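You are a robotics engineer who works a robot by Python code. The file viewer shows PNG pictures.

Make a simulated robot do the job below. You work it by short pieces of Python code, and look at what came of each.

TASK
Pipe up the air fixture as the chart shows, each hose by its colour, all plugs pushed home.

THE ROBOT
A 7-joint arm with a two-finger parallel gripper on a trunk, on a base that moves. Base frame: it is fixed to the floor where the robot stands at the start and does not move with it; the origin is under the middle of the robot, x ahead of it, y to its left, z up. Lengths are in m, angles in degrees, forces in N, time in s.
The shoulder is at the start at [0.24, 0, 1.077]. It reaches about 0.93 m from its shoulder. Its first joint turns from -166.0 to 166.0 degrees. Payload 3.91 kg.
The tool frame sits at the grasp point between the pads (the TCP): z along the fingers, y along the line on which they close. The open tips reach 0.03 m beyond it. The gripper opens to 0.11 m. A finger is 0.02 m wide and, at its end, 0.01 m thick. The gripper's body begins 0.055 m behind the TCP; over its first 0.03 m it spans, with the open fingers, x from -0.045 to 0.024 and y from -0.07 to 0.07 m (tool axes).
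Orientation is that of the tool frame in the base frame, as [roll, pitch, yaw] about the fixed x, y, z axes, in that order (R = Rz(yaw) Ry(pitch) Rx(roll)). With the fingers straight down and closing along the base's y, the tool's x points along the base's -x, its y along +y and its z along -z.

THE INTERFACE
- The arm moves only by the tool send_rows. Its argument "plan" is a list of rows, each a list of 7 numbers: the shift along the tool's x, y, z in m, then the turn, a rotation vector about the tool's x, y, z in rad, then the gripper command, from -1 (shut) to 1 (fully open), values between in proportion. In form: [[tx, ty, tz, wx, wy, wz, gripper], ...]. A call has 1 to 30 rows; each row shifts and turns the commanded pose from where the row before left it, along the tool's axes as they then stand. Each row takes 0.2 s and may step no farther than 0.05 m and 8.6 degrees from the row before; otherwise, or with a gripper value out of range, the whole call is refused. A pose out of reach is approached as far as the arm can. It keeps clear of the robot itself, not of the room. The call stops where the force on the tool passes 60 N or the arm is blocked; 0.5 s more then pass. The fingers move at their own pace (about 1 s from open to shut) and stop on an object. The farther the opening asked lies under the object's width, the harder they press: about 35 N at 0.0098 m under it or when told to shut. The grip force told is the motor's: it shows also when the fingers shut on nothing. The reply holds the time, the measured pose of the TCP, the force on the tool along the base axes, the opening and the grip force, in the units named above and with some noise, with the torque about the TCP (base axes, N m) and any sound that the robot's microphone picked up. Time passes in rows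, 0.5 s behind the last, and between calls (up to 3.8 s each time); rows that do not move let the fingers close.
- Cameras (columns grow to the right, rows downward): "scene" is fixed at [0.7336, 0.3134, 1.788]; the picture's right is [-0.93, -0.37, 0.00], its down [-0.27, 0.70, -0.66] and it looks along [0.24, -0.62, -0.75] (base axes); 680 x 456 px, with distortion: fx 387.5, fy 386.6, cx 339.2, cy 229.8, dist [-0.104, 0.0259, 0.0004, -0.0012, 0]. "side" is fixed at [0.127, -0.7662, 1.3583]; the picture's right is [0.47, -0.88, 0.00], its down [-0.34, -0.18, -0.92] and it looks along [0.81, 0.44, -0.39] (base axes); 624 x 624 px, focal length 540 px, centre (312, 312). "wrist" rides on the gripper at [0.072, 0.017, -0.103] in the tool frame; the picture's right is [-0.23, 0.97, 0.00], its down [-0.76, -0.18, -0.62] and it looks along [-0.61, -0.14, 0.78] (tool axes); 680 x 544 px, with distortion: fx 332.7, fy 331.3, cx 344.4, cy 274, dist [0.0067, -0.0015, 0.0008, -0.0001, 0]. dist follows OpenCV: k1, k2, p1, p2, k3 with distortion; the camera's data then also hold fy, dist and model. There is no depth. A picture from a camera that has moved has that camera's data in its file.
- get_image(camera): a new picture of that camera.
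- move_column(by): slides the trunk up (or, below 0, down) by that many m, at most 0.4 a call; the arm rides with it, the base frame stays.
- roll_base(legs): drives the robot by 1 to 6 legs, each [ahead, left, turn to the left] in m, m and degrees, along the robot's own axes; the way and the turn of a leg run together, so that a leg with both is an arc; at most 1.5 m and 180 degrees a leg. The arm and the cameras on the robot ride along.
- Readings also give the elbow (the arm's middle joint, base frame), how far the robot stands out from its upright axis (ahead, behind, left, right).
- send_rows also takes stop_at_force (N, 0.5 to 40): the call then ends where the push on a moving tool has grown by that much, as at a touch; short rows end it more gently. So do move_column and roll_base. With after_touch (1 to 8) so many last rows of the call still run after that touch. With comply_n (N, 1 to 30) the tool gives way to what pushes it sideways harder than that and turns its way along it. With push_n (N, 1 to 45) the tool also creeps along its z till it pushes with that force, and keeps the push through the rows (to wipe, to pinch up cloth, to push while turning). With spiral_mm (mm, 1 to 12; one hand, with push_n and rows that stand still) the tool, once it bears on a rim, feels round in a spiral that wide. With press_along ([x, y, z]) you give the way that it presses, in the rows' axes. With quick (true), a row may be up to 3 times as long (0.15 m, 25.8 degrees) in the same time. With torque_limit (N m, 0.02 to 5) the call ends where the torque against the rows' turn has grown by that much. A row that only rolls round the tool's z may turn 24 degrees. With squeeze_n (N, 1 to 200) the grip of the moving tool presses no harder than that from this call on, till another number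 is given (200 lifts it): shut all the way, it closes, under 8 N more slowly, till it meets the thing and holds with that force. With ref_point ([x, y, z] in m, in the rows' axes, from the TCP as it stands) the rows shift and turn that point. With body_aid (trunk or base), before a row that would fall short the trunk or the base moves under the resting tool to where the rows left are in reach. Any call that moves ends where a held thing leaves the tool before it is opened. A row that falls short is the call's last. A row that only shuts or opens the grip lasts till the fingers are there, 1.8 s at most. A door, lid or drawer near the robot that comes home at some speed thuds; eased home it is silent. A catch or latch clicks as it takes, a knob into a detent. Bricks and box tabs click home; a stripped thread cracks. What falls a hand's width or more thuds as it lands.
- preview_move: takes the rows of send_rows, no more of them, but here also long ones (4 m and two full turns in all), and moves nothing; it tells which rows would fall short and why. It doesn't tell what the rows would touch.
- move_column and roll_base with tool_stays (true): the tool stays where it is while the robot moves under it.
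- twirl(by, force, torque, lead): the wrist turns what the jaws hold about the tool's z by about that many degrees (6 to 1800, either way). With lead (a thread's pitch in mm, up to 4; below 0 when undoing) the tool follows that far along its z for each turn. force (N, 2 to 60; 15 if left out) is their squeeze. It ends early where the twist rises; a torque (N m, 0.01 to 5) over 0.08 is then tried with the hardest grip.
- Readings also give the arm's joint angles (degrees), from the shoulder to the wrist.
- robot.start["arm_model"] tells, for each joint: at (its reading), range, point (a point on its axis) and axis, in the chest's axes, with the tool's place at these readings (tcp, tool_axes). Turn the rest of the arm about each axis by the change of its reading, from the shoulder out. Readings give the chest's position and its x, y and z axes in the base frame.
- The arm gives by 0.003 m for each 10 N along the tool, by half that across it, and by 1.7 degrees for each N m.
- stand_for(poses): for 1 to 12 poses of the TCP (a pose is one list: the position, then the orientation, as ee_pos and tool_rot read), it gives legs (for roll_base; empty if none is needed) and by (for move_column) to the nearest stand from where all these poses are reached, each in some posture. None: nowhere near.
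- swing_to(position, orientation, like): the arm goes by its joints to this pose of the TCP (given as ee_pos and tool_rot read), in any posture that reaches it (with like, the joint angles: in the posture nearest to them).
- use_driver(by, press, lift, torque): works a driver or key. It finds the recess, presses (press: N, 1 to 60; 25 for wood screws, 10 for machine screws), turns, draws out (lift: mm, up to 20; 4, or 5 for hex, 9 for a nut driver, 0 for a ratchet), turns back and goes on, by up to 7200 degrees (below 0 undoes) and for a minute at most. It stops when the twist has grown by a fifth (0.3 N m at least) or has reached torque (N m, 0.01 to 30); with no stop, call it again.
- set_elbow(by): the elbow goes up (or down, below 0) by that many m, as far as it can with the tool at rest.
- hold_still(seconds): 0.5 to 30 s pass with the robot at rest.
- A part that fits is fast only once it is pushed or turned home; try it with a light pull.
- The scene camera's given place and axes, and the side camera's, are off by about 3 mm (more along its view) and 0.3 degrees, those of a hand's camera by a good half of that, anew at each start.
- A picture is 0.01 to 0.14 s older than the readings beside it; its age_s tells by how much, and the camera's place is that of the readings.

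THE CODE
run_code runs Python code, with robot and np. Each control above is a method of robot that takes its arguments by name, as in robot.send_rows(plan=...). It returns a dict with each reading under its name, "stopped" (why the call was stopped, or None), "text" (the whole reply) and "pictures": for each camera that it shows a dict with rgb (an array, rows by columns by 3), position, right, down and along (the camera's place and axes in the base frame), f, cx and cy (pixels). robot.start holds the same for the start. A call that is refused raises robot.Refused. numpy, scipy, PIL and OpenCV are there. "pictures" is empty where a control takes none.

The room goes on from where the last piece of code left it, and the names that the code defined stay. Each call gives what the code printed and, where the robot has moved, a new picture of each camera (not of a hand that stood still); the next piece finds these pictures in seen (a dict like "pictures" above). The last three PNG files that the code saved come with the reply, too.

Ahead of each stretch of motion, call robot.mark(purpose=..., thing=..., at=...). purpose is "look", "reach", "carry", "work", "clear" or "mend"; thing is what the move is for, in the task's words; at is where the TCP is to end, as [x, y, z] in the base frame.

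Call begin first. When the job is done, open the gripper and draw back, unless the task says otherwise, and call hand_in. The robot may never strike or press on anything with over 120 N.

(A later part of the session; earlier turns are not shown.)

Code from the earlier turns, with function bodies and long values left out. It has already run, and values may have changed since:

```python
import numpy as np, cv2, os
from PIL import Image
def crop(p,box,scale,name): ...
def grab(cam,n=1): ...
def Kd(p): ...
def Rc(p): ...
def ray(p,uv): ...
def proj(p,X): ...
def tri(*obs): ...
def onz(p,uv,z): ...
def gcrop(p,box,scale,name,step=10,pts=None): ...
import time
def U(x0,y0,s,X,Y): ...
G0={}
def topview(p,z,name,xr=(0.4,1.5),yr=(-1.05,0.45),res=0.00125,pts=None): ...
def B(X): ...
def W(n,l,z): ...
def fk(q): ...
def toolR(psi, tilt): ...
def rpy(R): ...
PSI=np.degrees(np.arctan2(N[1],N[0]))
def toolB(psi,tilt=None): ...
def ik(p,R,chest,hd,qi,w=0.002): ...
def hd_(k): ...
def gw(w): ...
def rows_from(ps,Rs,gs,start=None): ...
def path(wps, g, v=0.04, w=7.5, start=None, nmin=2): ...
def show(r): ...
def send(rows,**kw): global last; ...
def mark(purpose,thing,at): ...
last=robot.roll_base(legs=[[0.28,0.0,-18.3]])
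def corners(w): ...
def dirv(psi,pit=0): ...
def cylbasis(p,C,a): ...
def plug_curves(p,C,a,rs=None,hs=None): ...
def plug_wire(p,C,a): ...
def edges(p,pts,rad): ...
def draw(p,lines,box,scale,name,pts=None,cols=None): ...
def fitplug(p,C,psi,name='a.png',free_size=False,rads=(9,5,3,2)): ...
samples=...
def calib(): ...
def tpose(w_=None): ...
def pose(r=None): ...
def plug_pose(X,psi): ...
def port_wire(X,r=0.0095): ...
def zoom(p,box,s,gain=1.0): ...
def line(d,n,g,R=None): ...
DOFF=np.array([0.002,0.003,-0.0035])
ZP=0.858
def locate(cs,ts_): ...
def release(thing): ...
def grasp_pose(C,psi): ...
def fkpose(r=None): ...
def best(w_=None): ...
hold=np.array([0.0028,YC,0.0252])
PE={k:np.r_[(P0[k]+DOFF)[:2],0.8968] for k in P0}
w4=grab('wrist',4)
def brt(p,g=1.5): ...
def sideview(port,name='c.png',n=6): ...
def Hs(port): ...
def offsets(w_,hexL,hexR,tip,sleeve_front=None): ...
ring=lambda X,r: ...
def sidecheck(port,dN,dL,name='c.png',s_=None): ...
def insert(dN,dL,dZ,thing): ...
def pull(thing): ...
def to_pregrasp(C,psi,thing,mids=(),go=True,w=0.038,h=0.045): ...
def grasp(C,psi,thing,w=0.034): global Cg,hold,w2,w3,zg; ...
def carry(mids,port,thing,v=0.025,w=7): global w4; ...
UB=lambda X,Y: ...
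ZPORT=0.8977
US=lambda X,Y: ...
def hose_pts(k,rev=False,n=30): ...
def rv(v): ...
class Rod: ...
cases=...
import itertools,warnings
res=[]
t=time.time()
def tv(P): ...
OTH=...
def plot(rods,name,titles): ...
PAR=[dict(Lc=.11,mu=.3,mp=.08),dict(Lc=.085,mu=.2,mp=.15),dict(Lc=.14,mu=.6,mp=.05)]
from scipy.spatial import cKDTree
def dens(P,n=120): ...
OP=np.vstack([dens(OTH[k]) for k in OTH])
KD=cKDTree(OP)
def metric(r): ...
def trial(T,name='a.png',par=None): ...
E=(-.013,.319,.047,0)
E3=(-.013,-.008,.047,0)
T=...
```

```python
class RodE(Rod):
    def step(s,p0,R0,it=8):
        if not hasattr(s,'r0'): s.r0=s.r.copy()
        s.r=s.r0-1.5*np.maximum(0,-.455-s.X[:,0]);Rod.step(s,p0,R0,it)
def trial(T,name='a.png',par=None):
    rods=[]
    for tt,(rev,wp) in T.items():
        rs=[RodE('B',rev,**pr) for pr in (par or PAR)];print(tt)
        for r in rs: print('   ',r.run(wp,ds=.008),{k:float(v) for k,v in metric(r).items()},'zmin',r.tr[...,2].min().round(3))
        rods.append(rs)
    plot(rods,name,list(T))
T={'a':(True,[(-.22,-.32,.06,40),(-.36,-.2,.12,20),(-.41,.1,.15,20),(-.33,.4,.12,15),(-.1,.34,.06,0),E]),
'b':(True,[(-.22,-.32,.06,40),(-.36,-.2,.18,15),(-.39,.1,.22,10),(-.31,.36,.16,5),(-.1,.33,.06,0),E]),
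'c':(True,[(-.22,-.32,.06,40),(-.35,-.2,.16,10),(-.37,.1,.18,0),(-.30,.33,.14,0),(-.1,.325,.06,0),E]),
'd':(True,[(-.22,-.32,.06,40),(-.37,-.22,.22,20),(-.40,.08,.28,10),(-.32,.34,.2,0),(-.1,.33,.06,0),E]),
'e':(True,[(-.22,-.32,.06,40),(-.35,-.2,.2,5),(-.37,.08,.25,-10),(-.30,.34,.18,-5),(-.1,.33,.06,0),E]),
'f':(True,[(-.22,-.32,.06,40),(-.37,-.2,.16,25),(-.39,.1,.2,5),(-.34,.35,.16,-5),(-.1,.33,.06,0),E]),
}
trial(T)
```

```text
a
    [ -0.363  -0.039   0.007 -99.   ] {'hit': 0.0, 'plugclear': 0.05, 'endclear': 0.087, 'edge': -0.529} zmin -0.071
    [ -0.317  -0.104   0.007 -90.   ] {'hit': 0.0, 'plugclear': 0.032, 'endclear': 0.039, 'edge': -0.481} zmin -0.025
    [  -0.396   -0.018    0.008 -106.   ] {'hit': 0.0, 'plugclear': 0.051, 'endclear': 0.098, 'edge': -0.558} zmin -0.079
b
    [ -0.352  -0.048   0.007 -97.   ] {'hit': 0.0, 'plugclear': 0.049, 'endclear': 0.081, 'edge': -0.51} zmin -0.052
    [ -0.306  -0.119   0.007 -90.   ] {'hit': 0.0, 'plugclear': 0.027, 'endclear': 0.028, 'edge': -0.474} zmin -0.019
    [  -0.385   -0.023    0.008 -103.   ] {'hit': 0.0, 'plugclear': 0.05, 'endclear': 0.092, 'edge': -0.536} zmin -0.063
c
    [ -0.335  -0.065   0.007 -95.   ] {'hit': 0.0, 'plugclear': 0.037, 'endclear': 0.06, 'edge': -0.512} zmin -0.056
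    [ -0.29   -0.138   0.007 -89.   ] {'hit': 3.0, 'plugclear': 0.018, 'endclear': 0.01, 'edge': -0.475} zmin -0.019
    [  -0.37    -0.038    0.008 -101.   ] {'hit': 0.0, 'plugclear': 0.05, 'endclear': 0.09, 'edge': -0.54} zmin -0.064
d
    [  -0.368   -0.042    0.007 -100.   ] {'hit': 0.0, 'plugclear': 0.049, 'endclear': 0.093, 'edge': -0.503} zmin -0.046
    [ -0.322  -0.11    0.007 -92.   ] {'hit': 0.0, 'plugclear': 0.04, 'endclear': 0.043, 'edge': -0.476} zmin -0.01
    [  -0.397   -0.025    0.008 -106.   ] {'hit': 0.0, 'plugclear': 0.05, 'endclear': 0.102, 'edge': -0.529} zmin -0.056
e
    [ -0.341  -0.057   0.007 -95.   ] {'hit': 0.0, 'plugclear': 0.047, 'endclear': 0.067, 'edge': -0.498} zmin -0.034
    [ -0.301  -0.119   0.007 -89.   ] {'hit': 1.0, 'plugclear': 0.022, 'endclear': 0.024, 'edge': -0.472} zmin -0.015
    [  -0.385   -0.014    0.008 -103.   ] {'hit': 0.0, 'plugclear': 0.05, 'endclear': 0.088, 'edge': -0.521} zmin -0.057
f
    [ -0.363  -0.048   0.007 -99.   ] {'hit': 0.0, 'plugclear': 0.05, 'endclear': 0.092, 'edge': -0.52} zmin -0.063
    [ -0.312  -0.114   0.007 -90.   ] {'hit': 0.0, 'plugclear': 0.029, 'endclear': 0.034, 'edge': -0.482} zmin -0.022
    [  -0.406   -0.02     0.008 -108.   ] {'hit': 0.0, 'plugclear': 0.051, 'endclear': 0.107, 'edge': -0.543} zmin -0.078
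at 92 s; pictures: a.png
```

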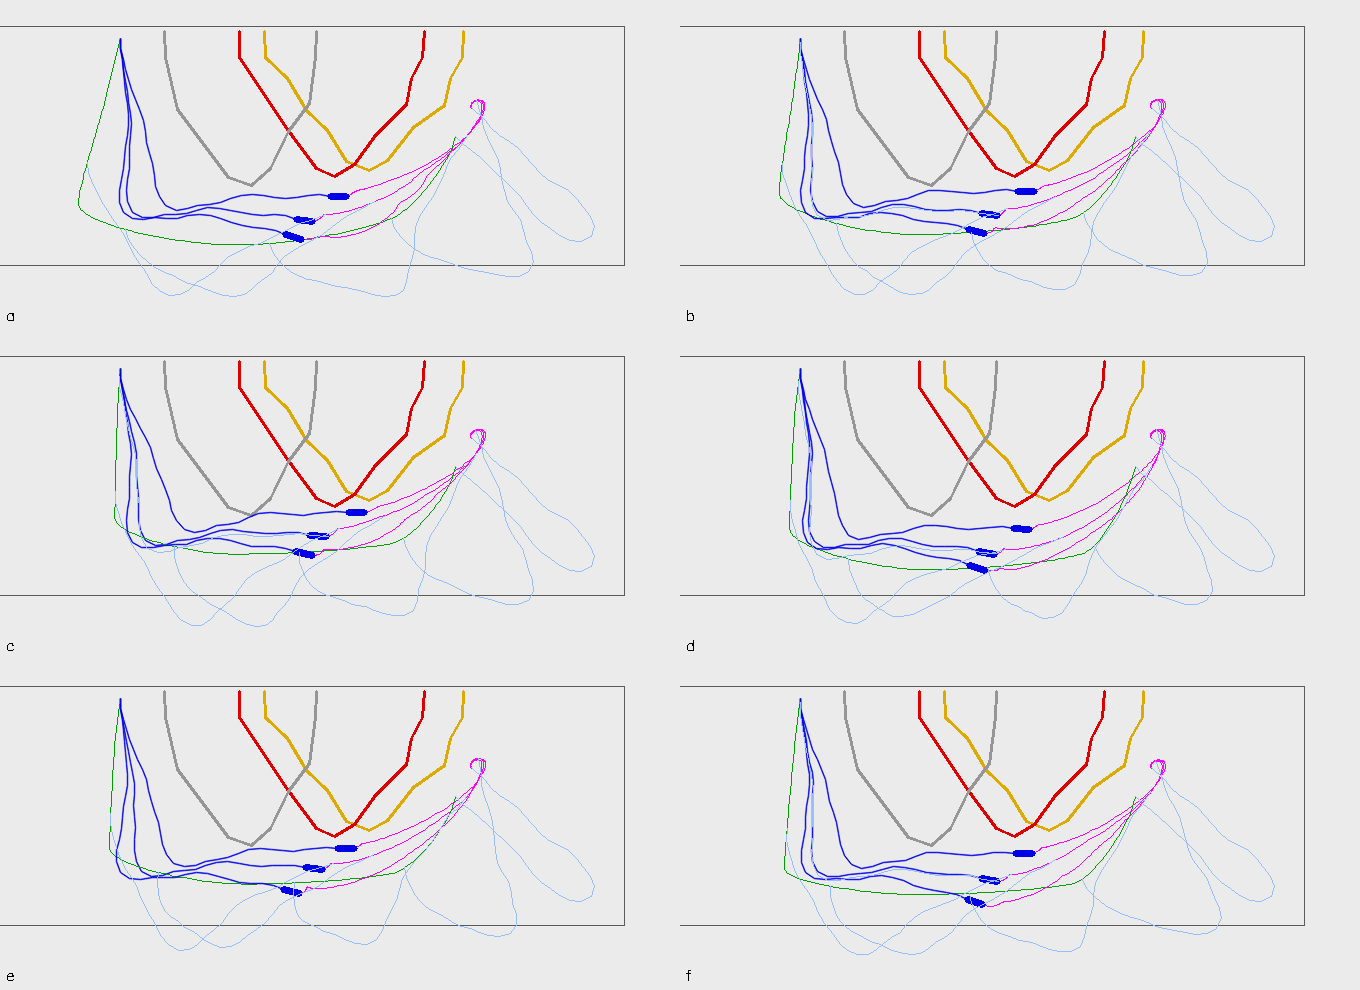

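```python
PE['CLOSE'][:2]=W(-0.0003,0.3188,0)[:2]
C=G0['B2'][0]+DOFF;C[2]=ZP;psi=hd_('B2')
release('white plug in vice OPEN')
rows=to_pregrasp(C,psi,'blue hose plug',mids=[(W(-0.14,-0.05,0.975),toolB(5))])
w1=grab('wrist',3);samples.append((last['ee_pos'],last['tool_rot'],w1))
C,psi=fitplug(w1,C,psi,free_size=True,rads=(10,7,5,3,2))
def bw(n,l,h,hd): return (W(n,l,0.85+h),hd+PSI)
pg,Rg=grasp_pose(C,psi)
for nm,mid in (('b',[(-.215,-.318,.06,42),(-.36,-.2,.18,18),(-.39,.09,.22,10),(-.31,.35,.16,4),(-.1,.327,.06,0)]),):
    wps=[(pg,Rg)]+[plug_pose(*bw(*m)) for m in mid]
    rows=path(wps,-1,v=0.05,w=8);print(len(rows));print(robot.preview_move(plan=rows[:30])['text'])
```

```text
t 92.6 stopped None | TCP bench [-0.0216  0.2374  0.921 ] rot [-179.9, -15.1, -18.4] F(NLZ) [ 0.8 -0.3 -0.2] w 0.0343 0.1 q [-51.9, 96.4, 93.8, 60.4, 84.8, 74.8, -8.2] elbow z 1.1148
   > joints allow a turn about the tool's z of: [180.0, -160.0]
17 every row is in reach
t 96.4 stopped None | TCP bench [-0.2071 -0.3252  0.9278] rot [179.9, -15.1, 28.4] F(NLZ) [-0.3 -0.4 -0.6] w 0.0378 0.1 q [-4.3, 105.5, 99.0, 87.7, 85.9, 91.3, -128.1] elbow z 1.166
   > joints allow a turn about the tool's z of: [300.0, -40.0]
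fit [ 0.8676 -0.5687  0.858 ] [-0.1963 -0.3213  0.858 ] psi 28.9 size [0.0078 0.0128] med res 0.1
30
every row is in reach
at 96 s; pictures: scene, wrist, side, a.png
```

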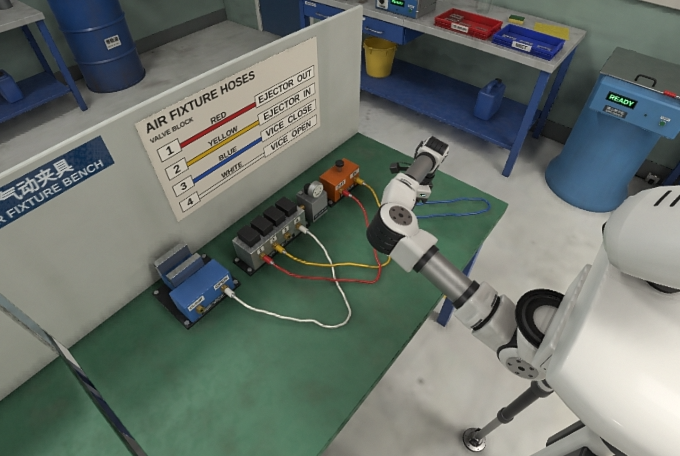

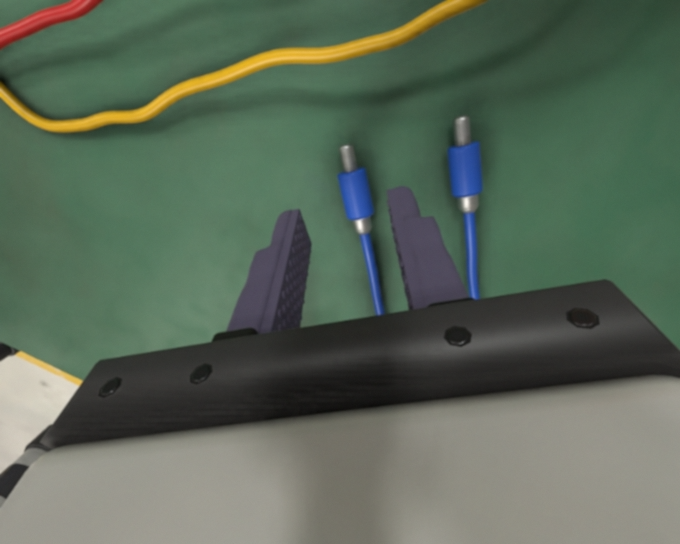

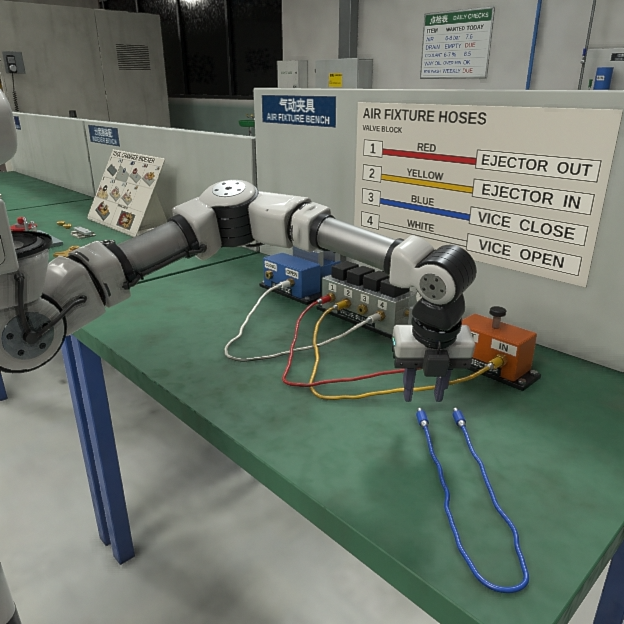

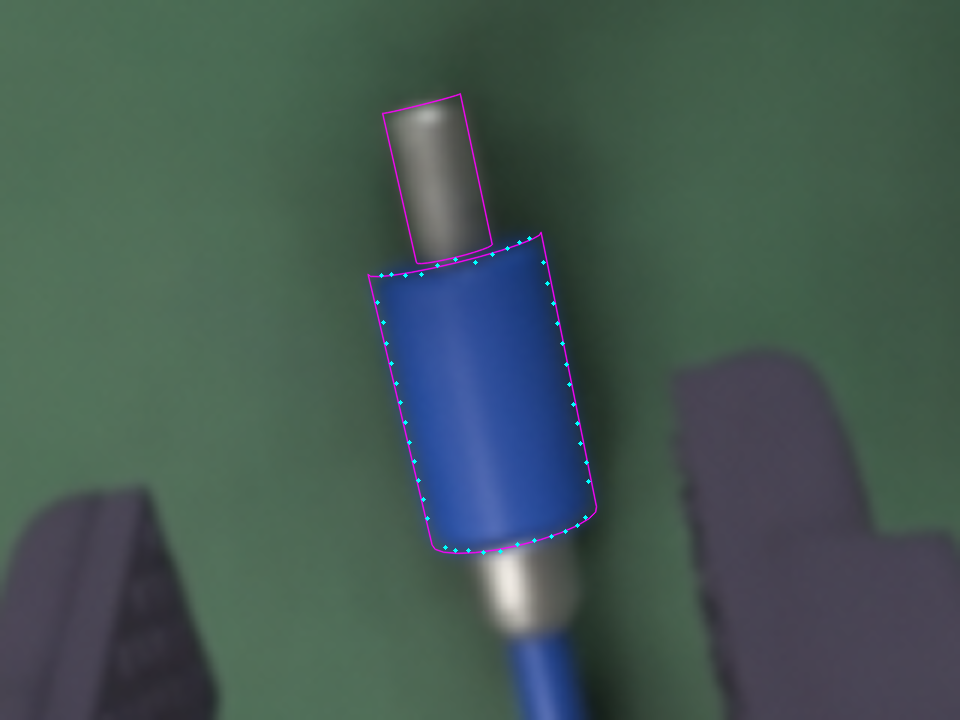

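```python
ok=grasp(C,psi,'blue hose plug')
if ok:
    pb=B(PE['CLOSE'])
    wps=[plug_pose(*bw(*m)) for m in mid]+[plug_pose(W(pb[0]-0.037,pb[1],ZPORT),PSI)]
    rows=path(wps,-1,v=0.034,w=7);print(len(rows))
    pv=robot.preview_move(plan=rows[:30])['text'];print(pv)
    if 'every row' in pv:
        mark('carry','blue hose plug to vice CLOSE',wps[-1][0]);send(rows[:18])
```

```text
t 97.6 stopped None | TCP bench [-0.2019 -0.3257  0.883 ] rot [180.0, -15.1, 28.2] F(NLZ) [-0.3 -0.5 -0.2] w 0.0344 0.0 q [-3.6, 102.1, 102.2, 87.3, 89.0, 88.0, -128.9] elbow z 1.1449
   > joints allow a turn about the tool's z of: [300.0, -40.0]
fit [ 0.8689 -0.568   0.858 ] [-0.1953 -0.3202  0.858 ] psi 28.8 size [0.008  0.0128] med res 0.25
plug in tool [0.0021 0.0007 0.0266] z 0.883
t 98.5 stopped None | TCP bench [-0.204  -0.325   0.8827] rot [-179.9, -15.1, 28.6] F(NLZ) [0.9 0.2 0.3] w 0.0145 34.9 q [-3.7, 102.1, 102.3, 87.4, 89.0, 88.1, -129.4] elbow z 1.1421
   > joints allow a turn about the tool's z of: [300.0, -40.0]
zg 0.8825 hold [0.0023 0.0012 0.0259]
35
every row is in reach
t 102.6 stopped None | TCP bench [-0.3955  0.112   1.0921] rot [179.5, -14.7, -9.1] F(NLZ) [ 0.8 -0.4 -0.9] w 0.0145 35.5 q [-96.6, 102.2, 52.7, 135.5, 65.9, 96.8, -54.8] elbow z 1.176
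   > joints allow a turn about the tool's z of: [230.0, -50.0]
at 103 s; pictures: scene, wrist, side, a.png
```

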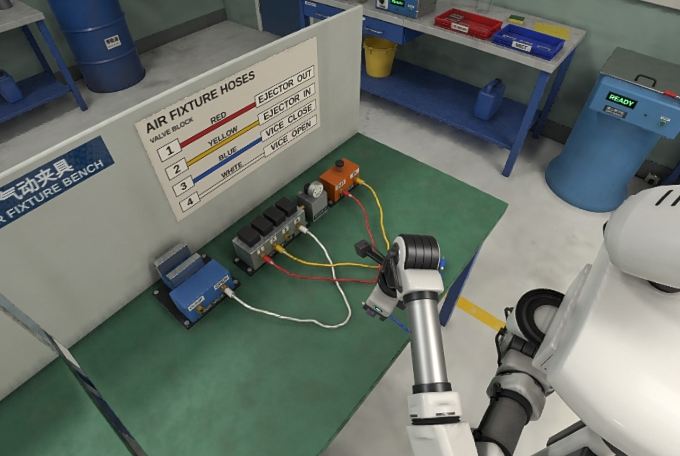

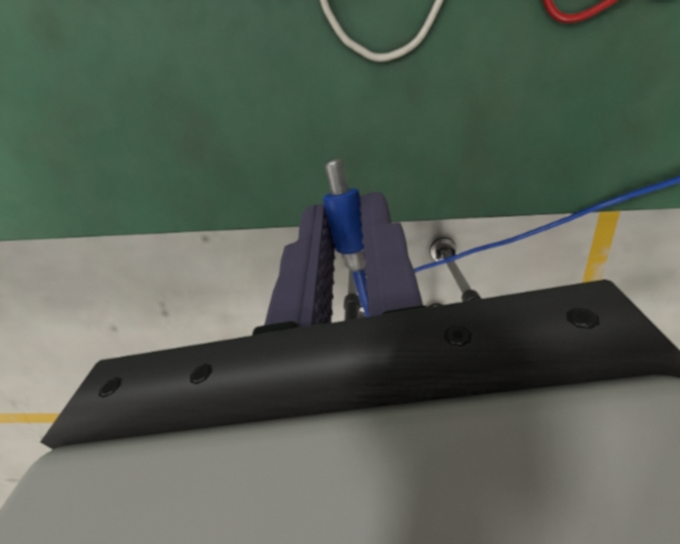

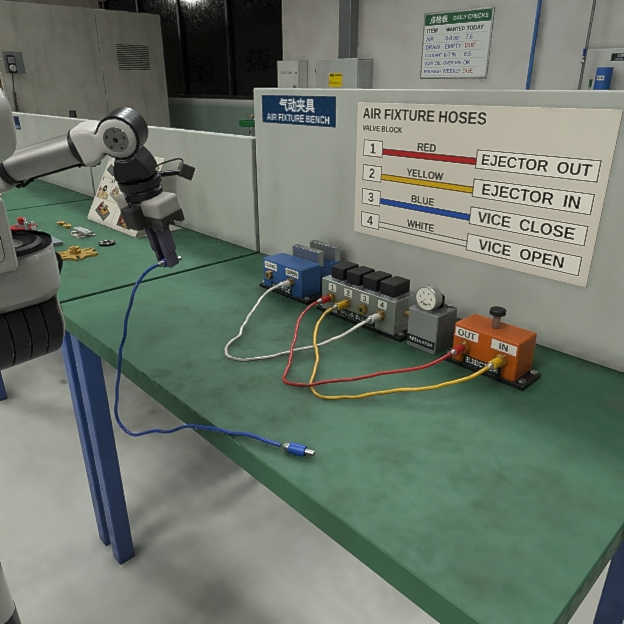

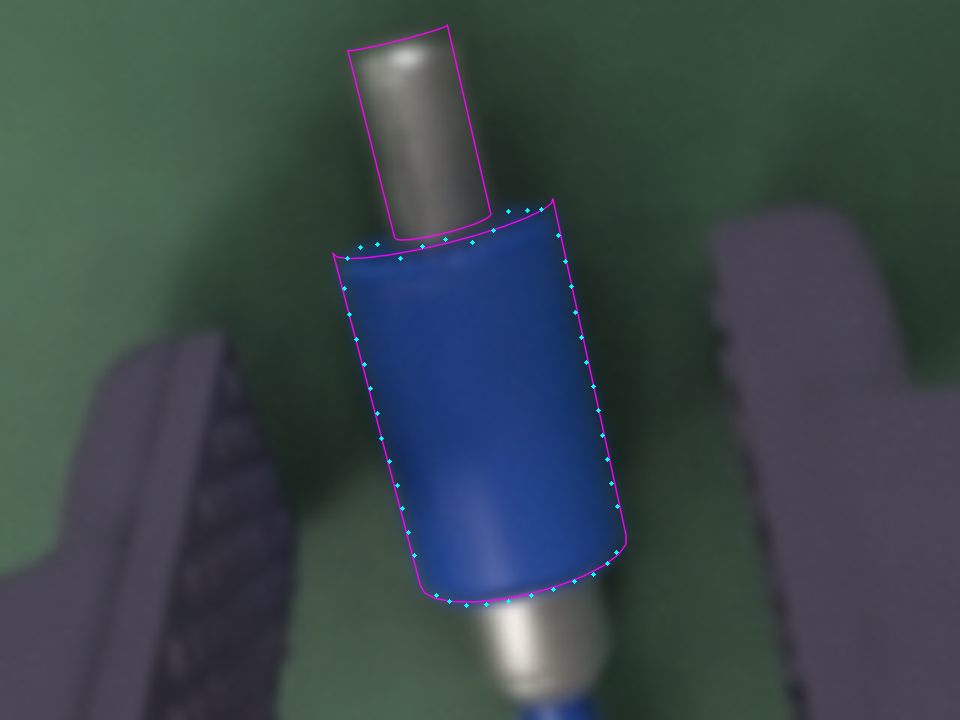

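```python
import copy
sd=seen['side'];a=B(onz(sd,(296,449.5),.8615));b=B(onz(sd,(313,454),.8615));print(a,np.degrees(np.arctan2(*(b-a)[1::-1])))
p,R=pose();now=B(p+R@hold);print(now)
first=[(-.215,-.318,.06,42),(-.36,-.2,.18,18),(now[0],now[1],now[2]-.85,9)]
cands=[]
for pr in [dict(Lc=l,mu=m,mp=w_) for l,m,w_ in((.11,.3,.08),(.14,.6,.05),(.11,.3,.03),(.09,.15,.05),(.11,.2,.08),(.13,.3,.08),(.09,.2,.03),(.08,.1,.1))]:
    r=RodE('B',True,**pr);o=r.run(first,ds=.008);cands.append(r);print(pr,o,r.X[:,2].min().round(3),r.X[:,0].min().round(3))
draw(sd,[np.array([W(x[0],x[1],x[2]+.853) for x in r.X]) for r in cands],(80,230,360,500),3,'a.png',cols=[(255,0,255),(255,255,0),(0,255,255),(255,0,0),(255,128,0),(255,255,255),(0,0,0),(0,255,0)]);
```

```text
[-0.40275265 -0.24683011  0.8615    ] -66.09611659685119
[-0.3862719   0.10962466  1.06680951]
{'Lc': 0.11, 'mu': 0.3, 'mp': 0.08} [ -0.264  -0.267   0.007 -48.   ] -0.027 -0.509
{'Lc': 0.14, 'mu': 0.6, 'mp': 0.05} [ -0.288  -0.261   0.008 -45.   ] -0.03 -0.531
{'Lc': 0.11, 'mu': 0.3, 'mp': 0.03} [ -0.281  -0.244   0.008 -47.   ] -0.039 -0.516
{'Lc': 0.09, 'mu': 0.15, 'mp': 0.05} [ -0.269  -0.24    0.008 -49.   ] -0.041 -0.499
{'Lc': 0.11, 'mu': 0.2, 'mp': 0.08} [ -0.293  -0.241   0.007 -48.   ] -0.047 -0.516
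{'Lc': 0.13, 'mu': 0.3, 'mp': 0.08} [ -0.323  -0.237   0.007 -50.   ] -0.052 -0.53
{'Lc': 0.09, 'mu': 0.2, 'mp': 0.03} [ -0.253  -0.268   0.008 -49.   ] -0.027 -0.495
{'Lc': 0.08, 'mu': 0.1, 'mp': 0.1} [ -0.252  -0.257   0.007 -51.   ] -0.032 -0.486
at 103 s; pictures: a.png
```

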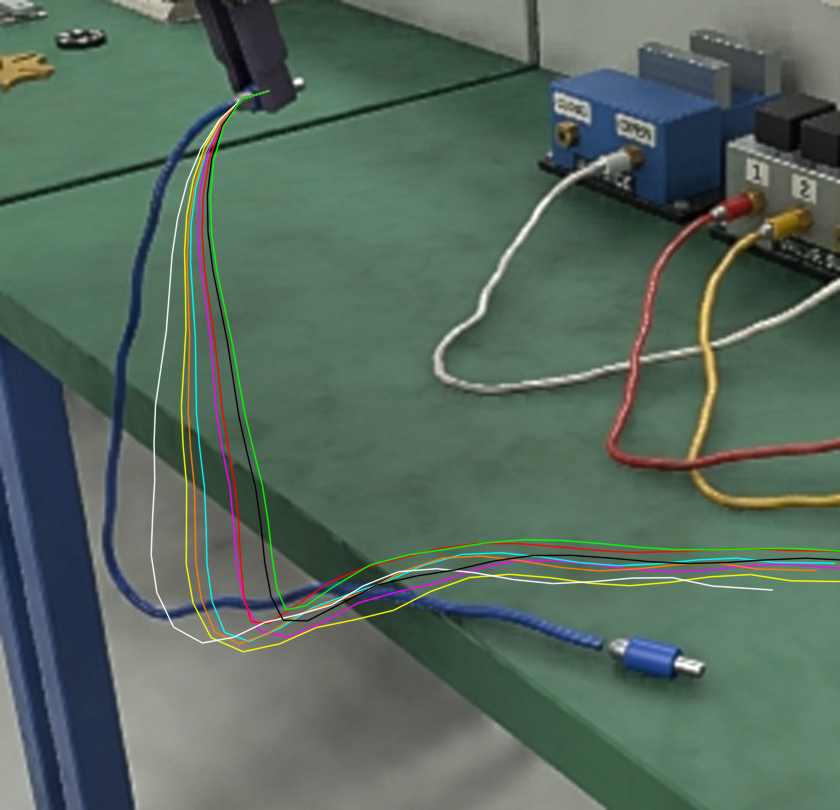

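```python
cands=[]
for l,m,w_ in ((.15,.3,.08),(.15,.3,.2),(.17,.4,.1),(.13,.15,.08),(.15,.2,.1),(.13,.2,.03),(.17,.6,.1),(.19,.5,.15)):
    pr=dict(Lc=l,mu=m,mp=w_);r=RodE('B',True,**pr);o=r.run(first,ds=.008);r.err=np.hypot(o[0]+.403,o[1]+.247);cands.append(r);print(pr,o,r.X[:,2].min().round(3),r.X[:,0].min().round(3))
cands.sort(key=lambda r:r.err);cands=cands[:3]
draw(sd,[np.array([W(x[0],x[1],x[2]+.853) for x in r.X]) for r in cands],(80,230,360,500),3,'b.png',cols=[(255,0,255),(255,255,0),(0,255,255)]);
T={'orig':[(-.31,.35,.16,4),(-.1,.327,.06,0),E],'straight':[(-.24,.23,.17,5),(-.09,.315,.065,0),E],'inward':[(-.25,.16,.2,8),(-.09,.30,.075,2),E],'mid':[(-.27,.27,.17,5),(-.09,.325,.065,0),E]}
rods=[]
for tt,wp in T.items():
    rs=[copy.deepcopy(r) for r in cands];print(tt)
    for r in rs: r.h0=9;print('   ',r.run(wp,ds=.008),{k:float(v) for k,v in metric(r).items()},'plug Nmin',r.tr[:,-2:,0].min().round(3))
    rods.append(rs)
plot(rods,'a.png',list(T))
```

```text
{'Lc': 0.15, 'mu': 0.3, 'mp': 0.08} [ -0.375  -0.215   0.008 -59.   ] -0.056 -0.547
{'Lc': 0.15, 'mu': 0.3, 'mp': 0.2} [ -0.341  -0.231   0.007 -53.   ] -0.049 -0.544
{'Lc': 0.17, 'mu': 0.4, 'mp': 0.1} [ -0.384  -0.198   0.008 -56.   ] -0.043 -0.576
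{'Lc': 0.13, 'mu': 0.15, 'mp': 0.08} [ -0.368  -0.21    0.008 -60.   ] -0.066 -0.524
{'Lc': 0.15, 'mu': 0.2, 'mp': 0.1} [ -0.384  -0.198   0.008 -59.   ] -0.057 -0.552
{'Lc': 0.13, 'mu': 0.2, 'mp': 0.03} [ -0.374  -0.219   0.008 -62.   ] -0.067 -0.521
{'Lc': 0.17, 'mu': 0.6, 'mp': 0.1} [ -0.362  -0.218   0.008 -54.   ] -0.044 -0.563
{'Lc': 0.19, 'mu': 0.5, 'mp': 0.15} [ -0.39   -0.184   0.007 -54.   ] -0.029 -0.598
orig
    [ -0.342   0.045   0.008 -97.   ] {'hit': 0.0, 'plugclear': 0.045, 'endclear': 0.043, 'edge': -0.52} plug Nmin -0.423
    [  -0.385    0.05     0.007 -107.   ] {'hit': 0.0, 'plugclear': 0.084, 'endclear': 0.078, 'edge': -0.549} plug Nmin -0.435
    [  -0.415    0.038    0.007 -112.   ] {'hit': 0.0, 'plugclear': 0.109, 'endclear': 0.102, 'edge': -0.567} plug Nmin -0.435
straight
    [ -0.259   0.002   0.008 -81.   ] {'hit': 5.0, 'plugclear': 0.008, 'endclear': 0.008, 'edge': -0.517} plug Nmin -0.4
    [ -0.299  -0.005   0.007 -90.   ] {'hit': 2.0, 'plugclear': 0.038, 'endclear': 0.021, 'edge': -0.546} plug Nmin -0.404
    [ -0.334  -0.035   0.007 -98.   ] {'hit': 0.0, 'plugclear': 0.07, 'endclear': 0.063, 'edge': -0.565} plug Nmin -0.394
inward
    [ -0.226  -0.014   0.008 -75.   ] {'hit': 8.0, 'plugclear': 0.001, 'endclear': 0.003, 'edge': -0.518} plug Nmin -0.396
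    [ -0.27   -0.024   0.007 -85.   ] {'hit': 4.0, 'plugclear': 0.019, 'endclear': 0.016, 'edge': -0.546} plug Nmin -0.397
    [ -0.311  -0.056   0.007 -95.   ] {'hit': 0.0, 'plugclear': 0.04, 'endclear': 0.04, 'edge': -0.565} plug Nmin -0.385
mid
    [ -0.288   0.018   0.008 -86.   ] {'hit': 2.0, 'plugclear': 0.015, 'endclear': 0.001, 'edge': -0.518} plug Nmin -0.406
    [ -0.326   0.013   0.007 -95.   ] {'hit': 0.0, 'plugclear': 0.044, 'endclear': 0.028, 'edge': -0.547} plug Nmin -0.413
    [  -0.358   -0.014    0.007 -102.   ] {'hit': 0.0, 'plugclear': 0.085, 'endclear': 0.066, 'edge': -0.566} plug Nmin -0.407
at 103 s; pictures: b.png, a.png
```

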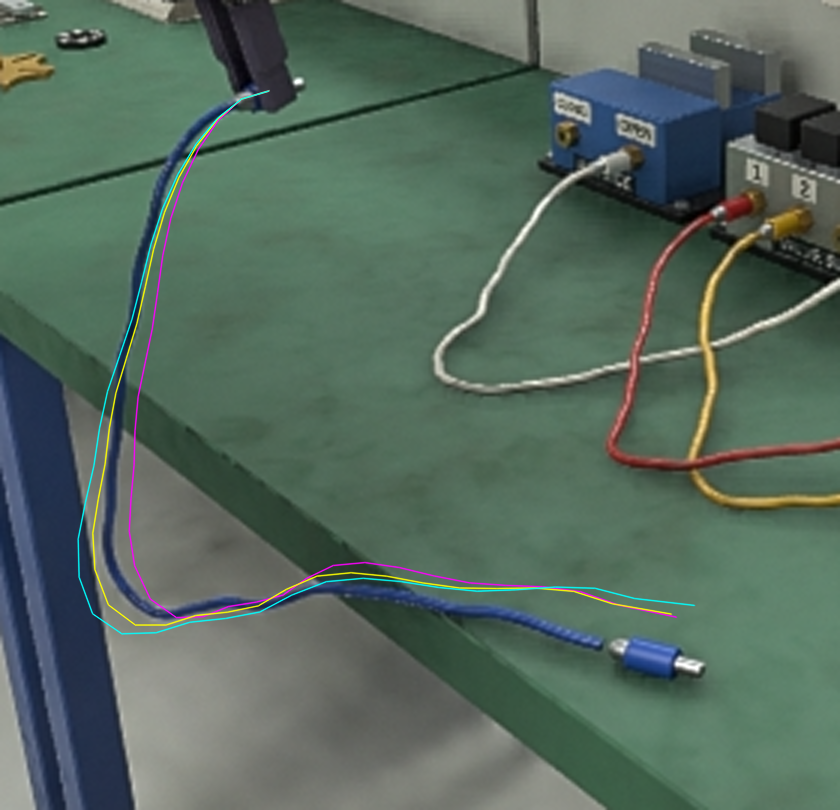

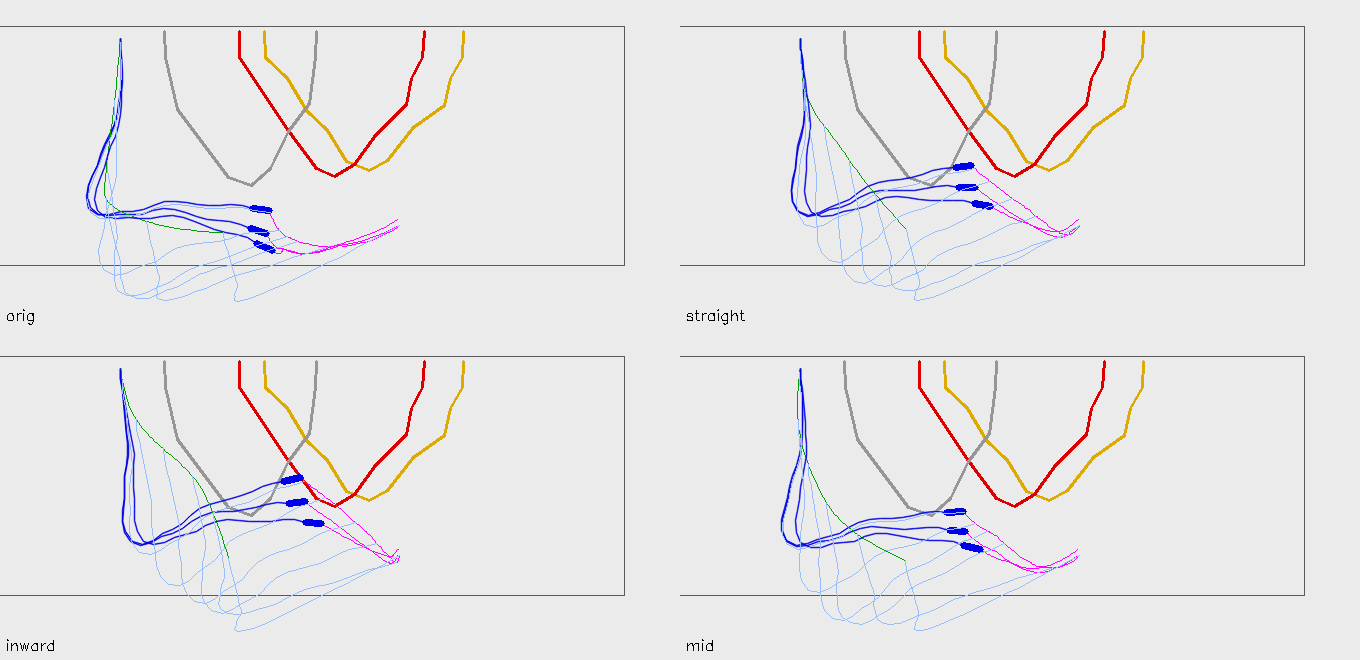

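```python
carry([bw(-.245,.235,.185,5),bw(-.09,.314,.066,0)],'CLOSE','blue hose plug to vice CLOSE',v=0.03)
```

```text
17 every row is in reach
t 107.0 stopped None | TCP bench [-0.0464  0.3208  0.9221] rot [-179.7, -15.1, -18.4] F(NLZ) [-0.1  0.6 -0.2] w 0.0145 35.1 q [-56.3, 90.4, 82.8, 54.6, 93.6, 81.0, 2.1] elbow z 1.0896
   > joints allow a turn about the tool's z of: [170.0, -170.0]
off target [-0.0002  0.0007  0.0002] plug z 0.8979
at 107 s; pictures: scene, wrist, side, a.png, b.png
```

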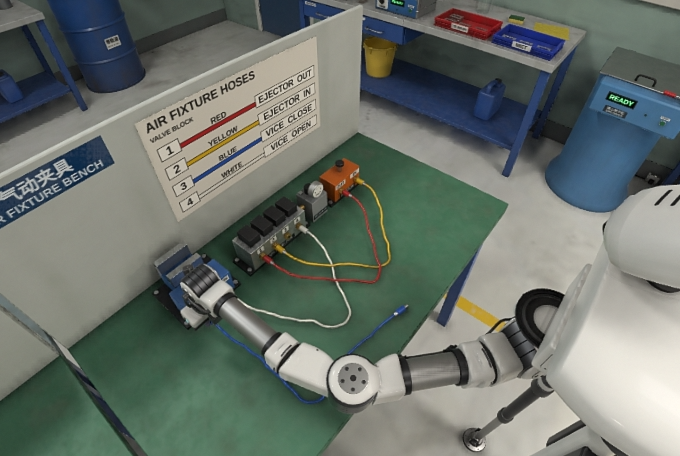

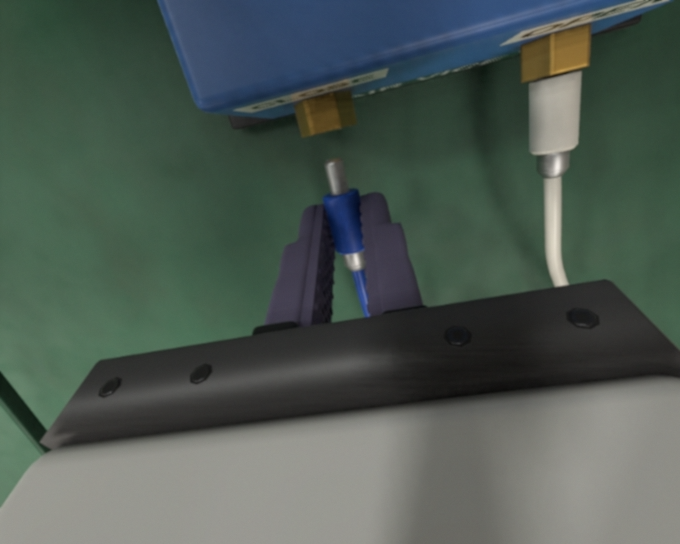

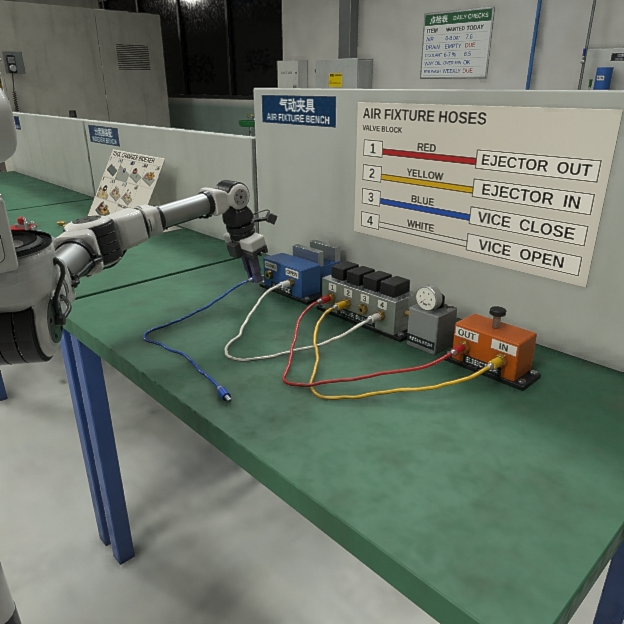

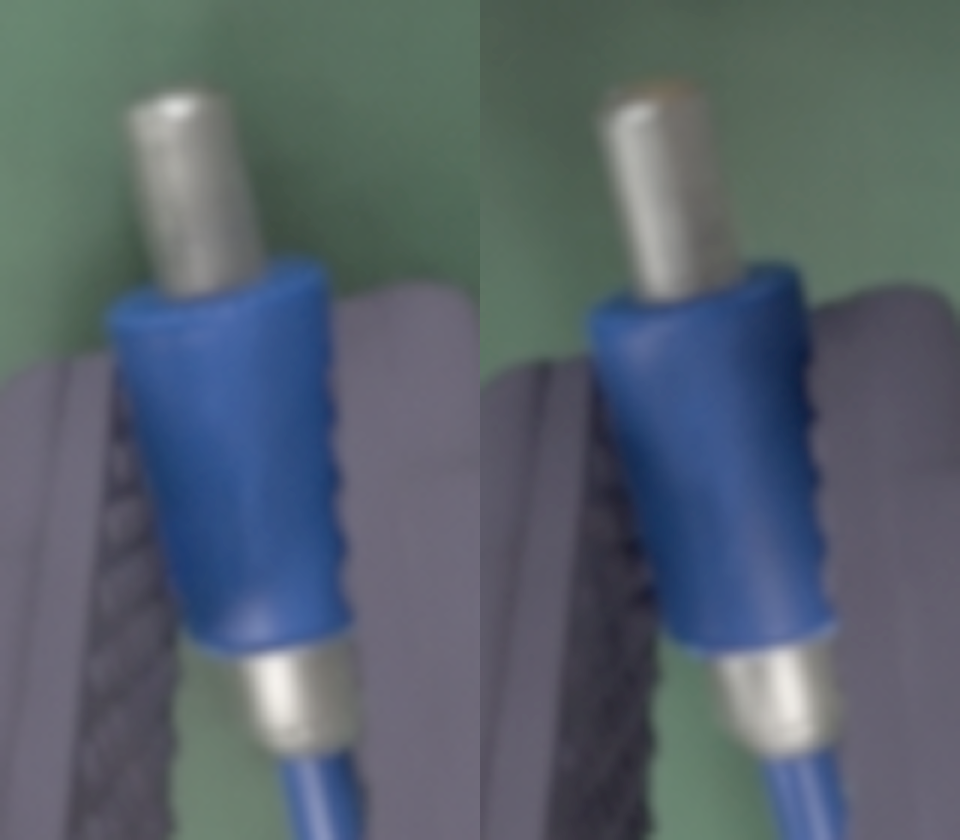

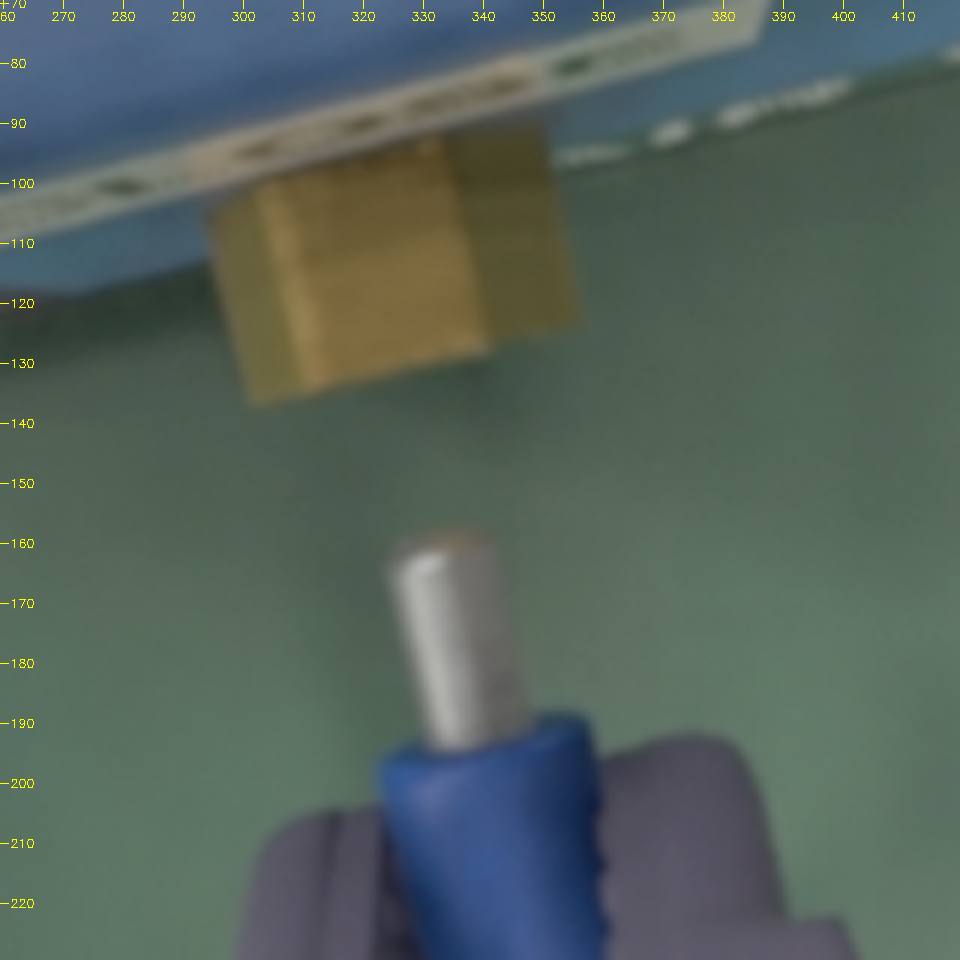

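```python
dN,dL=offsets(w4,UB(248,409),UB(584,323),UB(446,550))
sidecheck('CLOSE',dN,dL)
```

```text
port [-0.0013  0.3183  0.8979] tip [-0.0129  0.3189  0.8979] dN,dL [ 0.0116 -0.0006] hex width 0.0229
px per mm of z 4.766350963889636
at 107 s; pictures: c.png
```

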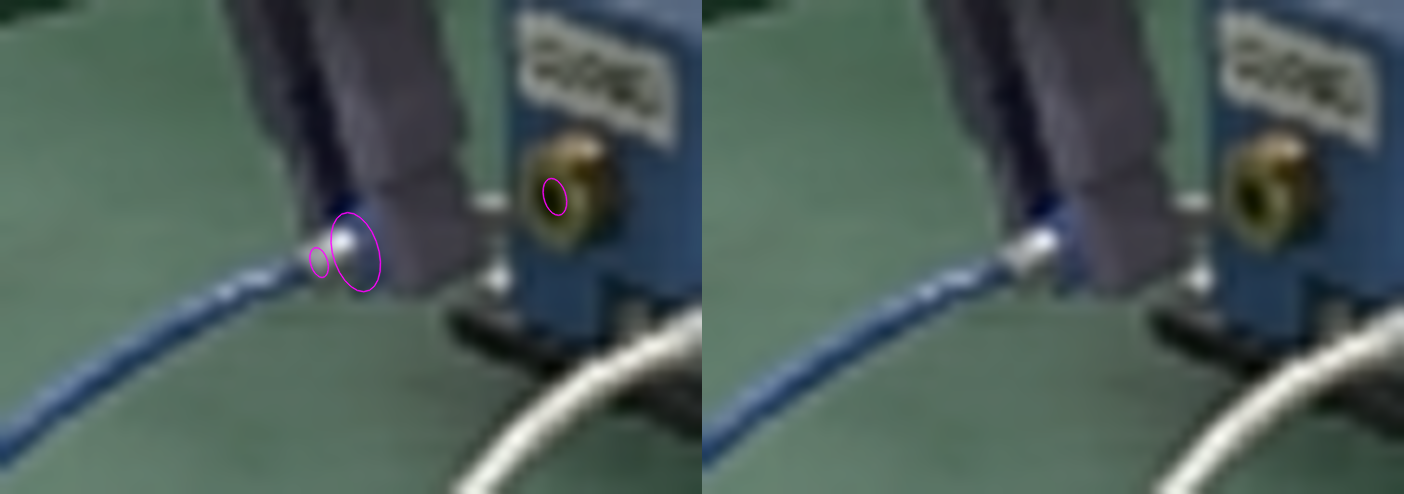

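```python
ok=insert(dN,dL,-0.0004,'blue hose plug in vice CLOSE');print(ok)
w8=grab('wrist',2);sc=grab('scene',4);sd=grab('side',6)
Image.fromarray(zoom(w8,(270,130,410,290),4,1.5)).save('a.png')
gcrop(sc,(370,280,430,335),12,'b.png',5);gcrop(sd,(200,360,260,415),12,'c.png',5)
```

```text
t 108.7 stopped None | TCP bench [-0.0305  0.3206  0.9226] rot [-179.8, -14.7, -18.4] F(NLZ) [-3.9 -1.5 -1.3] w 0.0145 35.0 q [-52.0, 90.7, 82.7, 47.4, 93.3, 81.1, 5.1] elbow z 1.0892
   > joints allow a turn about the tool's z of: [160.0, -180.0]
in by 0.0046 [ 0.0162 -0.0001  0.0003]
t 110.0 stopped None | TCP bench [-0.0215  0.3208  0.9241] rot [-179.9, -14.0, -18.4] F(NLZ) [-20.3  -5.2  -1.1] w 0.0145 35.2 q [-48.4, 91.0, 82.7, 40.9, 92.9, 81.8, 8.0] elbow z 1.0892
   > joints allow a turn about the tool's z of: [160.0, -180.0]
   > heard: snap
in by 0.0131 [-0.0216  0.3203  0.9232]
t 111.0 stopped None | TCP bench [-0.0226  0.3211  0.922 ] rot [-179.7, -15.5, -18.6] F(NLZ) [ 9.1  1.4 -1.3] w 0.0145 35.4 q [-50.8, 90.8, 82.7, 45.4, 93.3, 80.3, 6.0] elbow z 1.0864
   > mean force: [7.27, -1.9, -0.82]
   > joints allow a turn about the tool's z of: [160.0, -180.0]
seated at [-0.0222  0.3199  0.9224]
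True
at 111 s; pictures: scene, wrist, side, a.png, b.png, c.png
```

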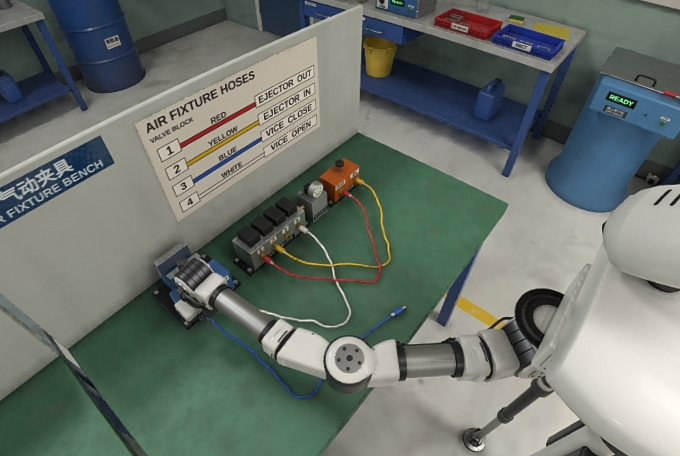

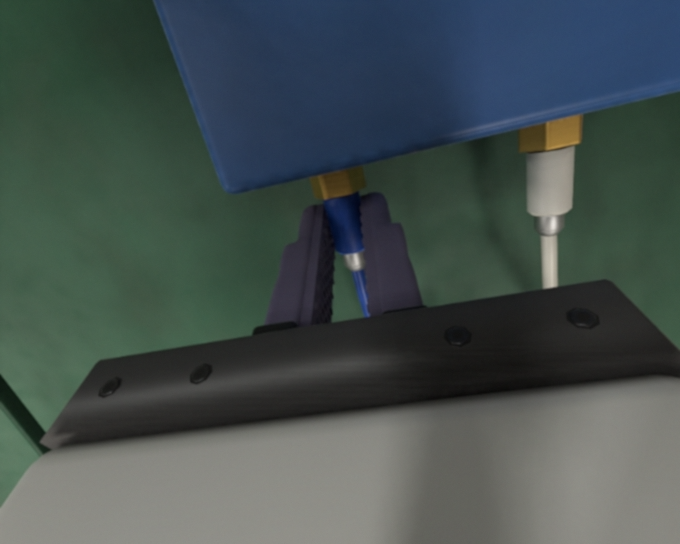

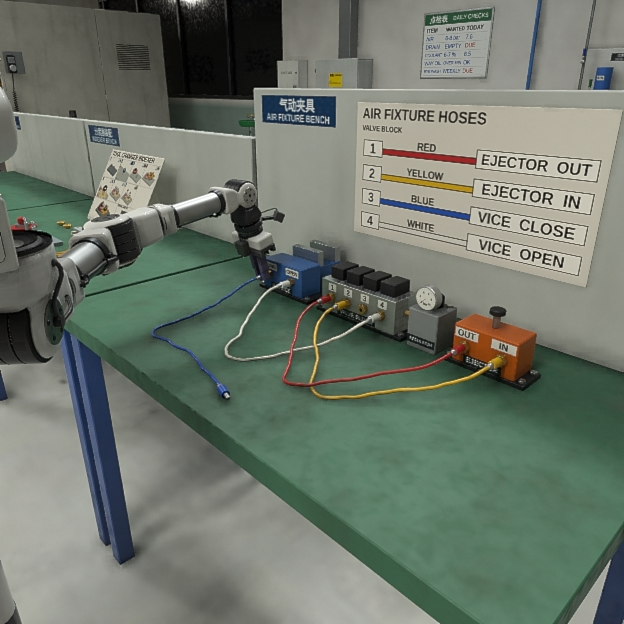

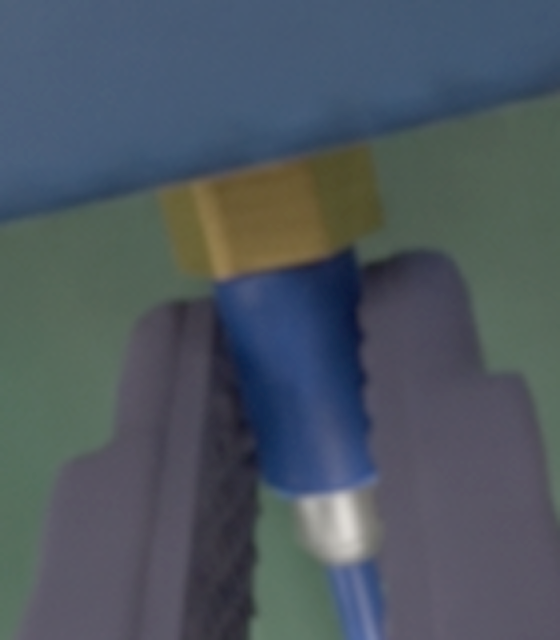

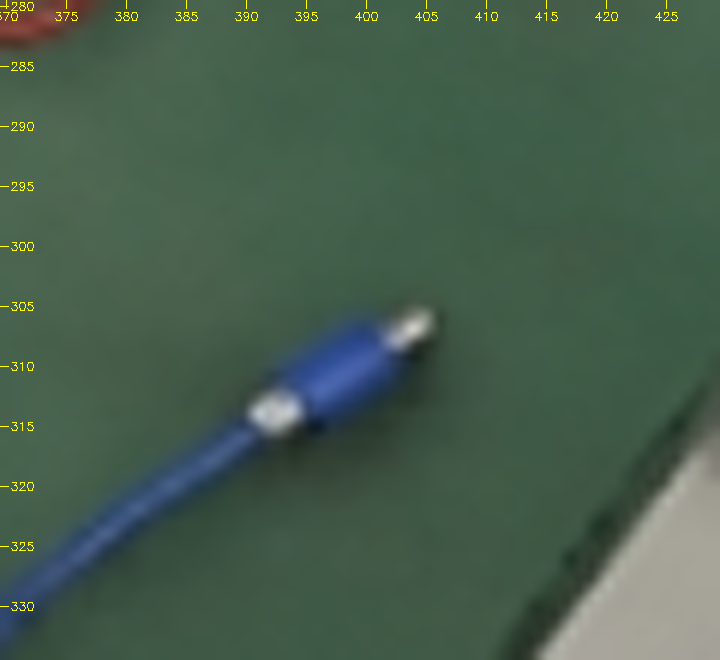

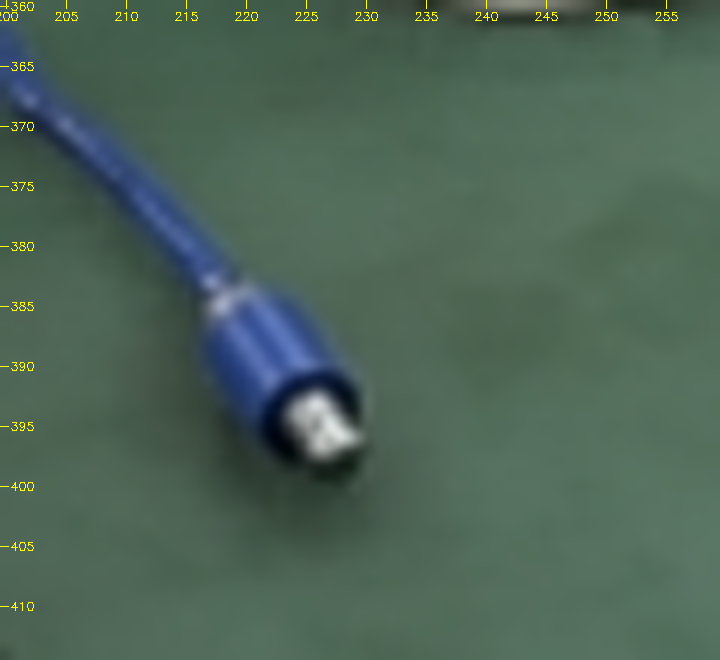

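```python
C,psi=locate([(sc,U(370,280,12,338,372)),(sd,U(200,360,12,283,378))],[(sc,U(370,280,12,428,318)),(sd,U(200,360,12,335,450))])
release('blue plug in vice CLOSE')
rows=to_pregrasp(C,psi,'second blue hose plug')
w1=grab('wrist',3);samples.append((last['ee_pos'],last['tool_rot'],w1))
C,psi=fitplug(w1,C,psi,free_size=True,rads=(10,7,5,3,2))
```

```text
located [ 0.779  -0.2354  0.8599] [-0.3856 -0.033   0.8599] -126.7 0.0254
t 112.0 stopped None | TCP bench [-0.0208  0.3201  0.9236] rot [-179.7, -15.1, -18.5] F(NLZ) [0.  0.3 0.4] w 0.0341 0.1 q [-49.9, 90.9, 82.7, 43.8, 93.2, 80.7, 6.7] elbow z 1.0873
   > joints allow a turn about the tool's z of: [160.0, -180.0]
18 every row is in reach
t 116.0 stopped None | TCP bench [-0.3826 -0.0198  0.9284] rot [179.9, -14.9, -126.7] F(NLZ) [ 0.5  0.1 -0.6] w 0.0376 0.1 q [-74.1, 83.1, 77.5, 137.7, 74.7, 92.8, 43.7] elbow z 1.041
   > joints allow a turn about the tool's z of: [130.0, -220.0]
fit [ 0.7795 -0.2308  0.858 ] [-0.3865 -0.0284  0.858 ] psi -123.7 size [0.0079 0.0127] med res 0.12
at 116 s; pictures: scene, wrist, side, a.png
```

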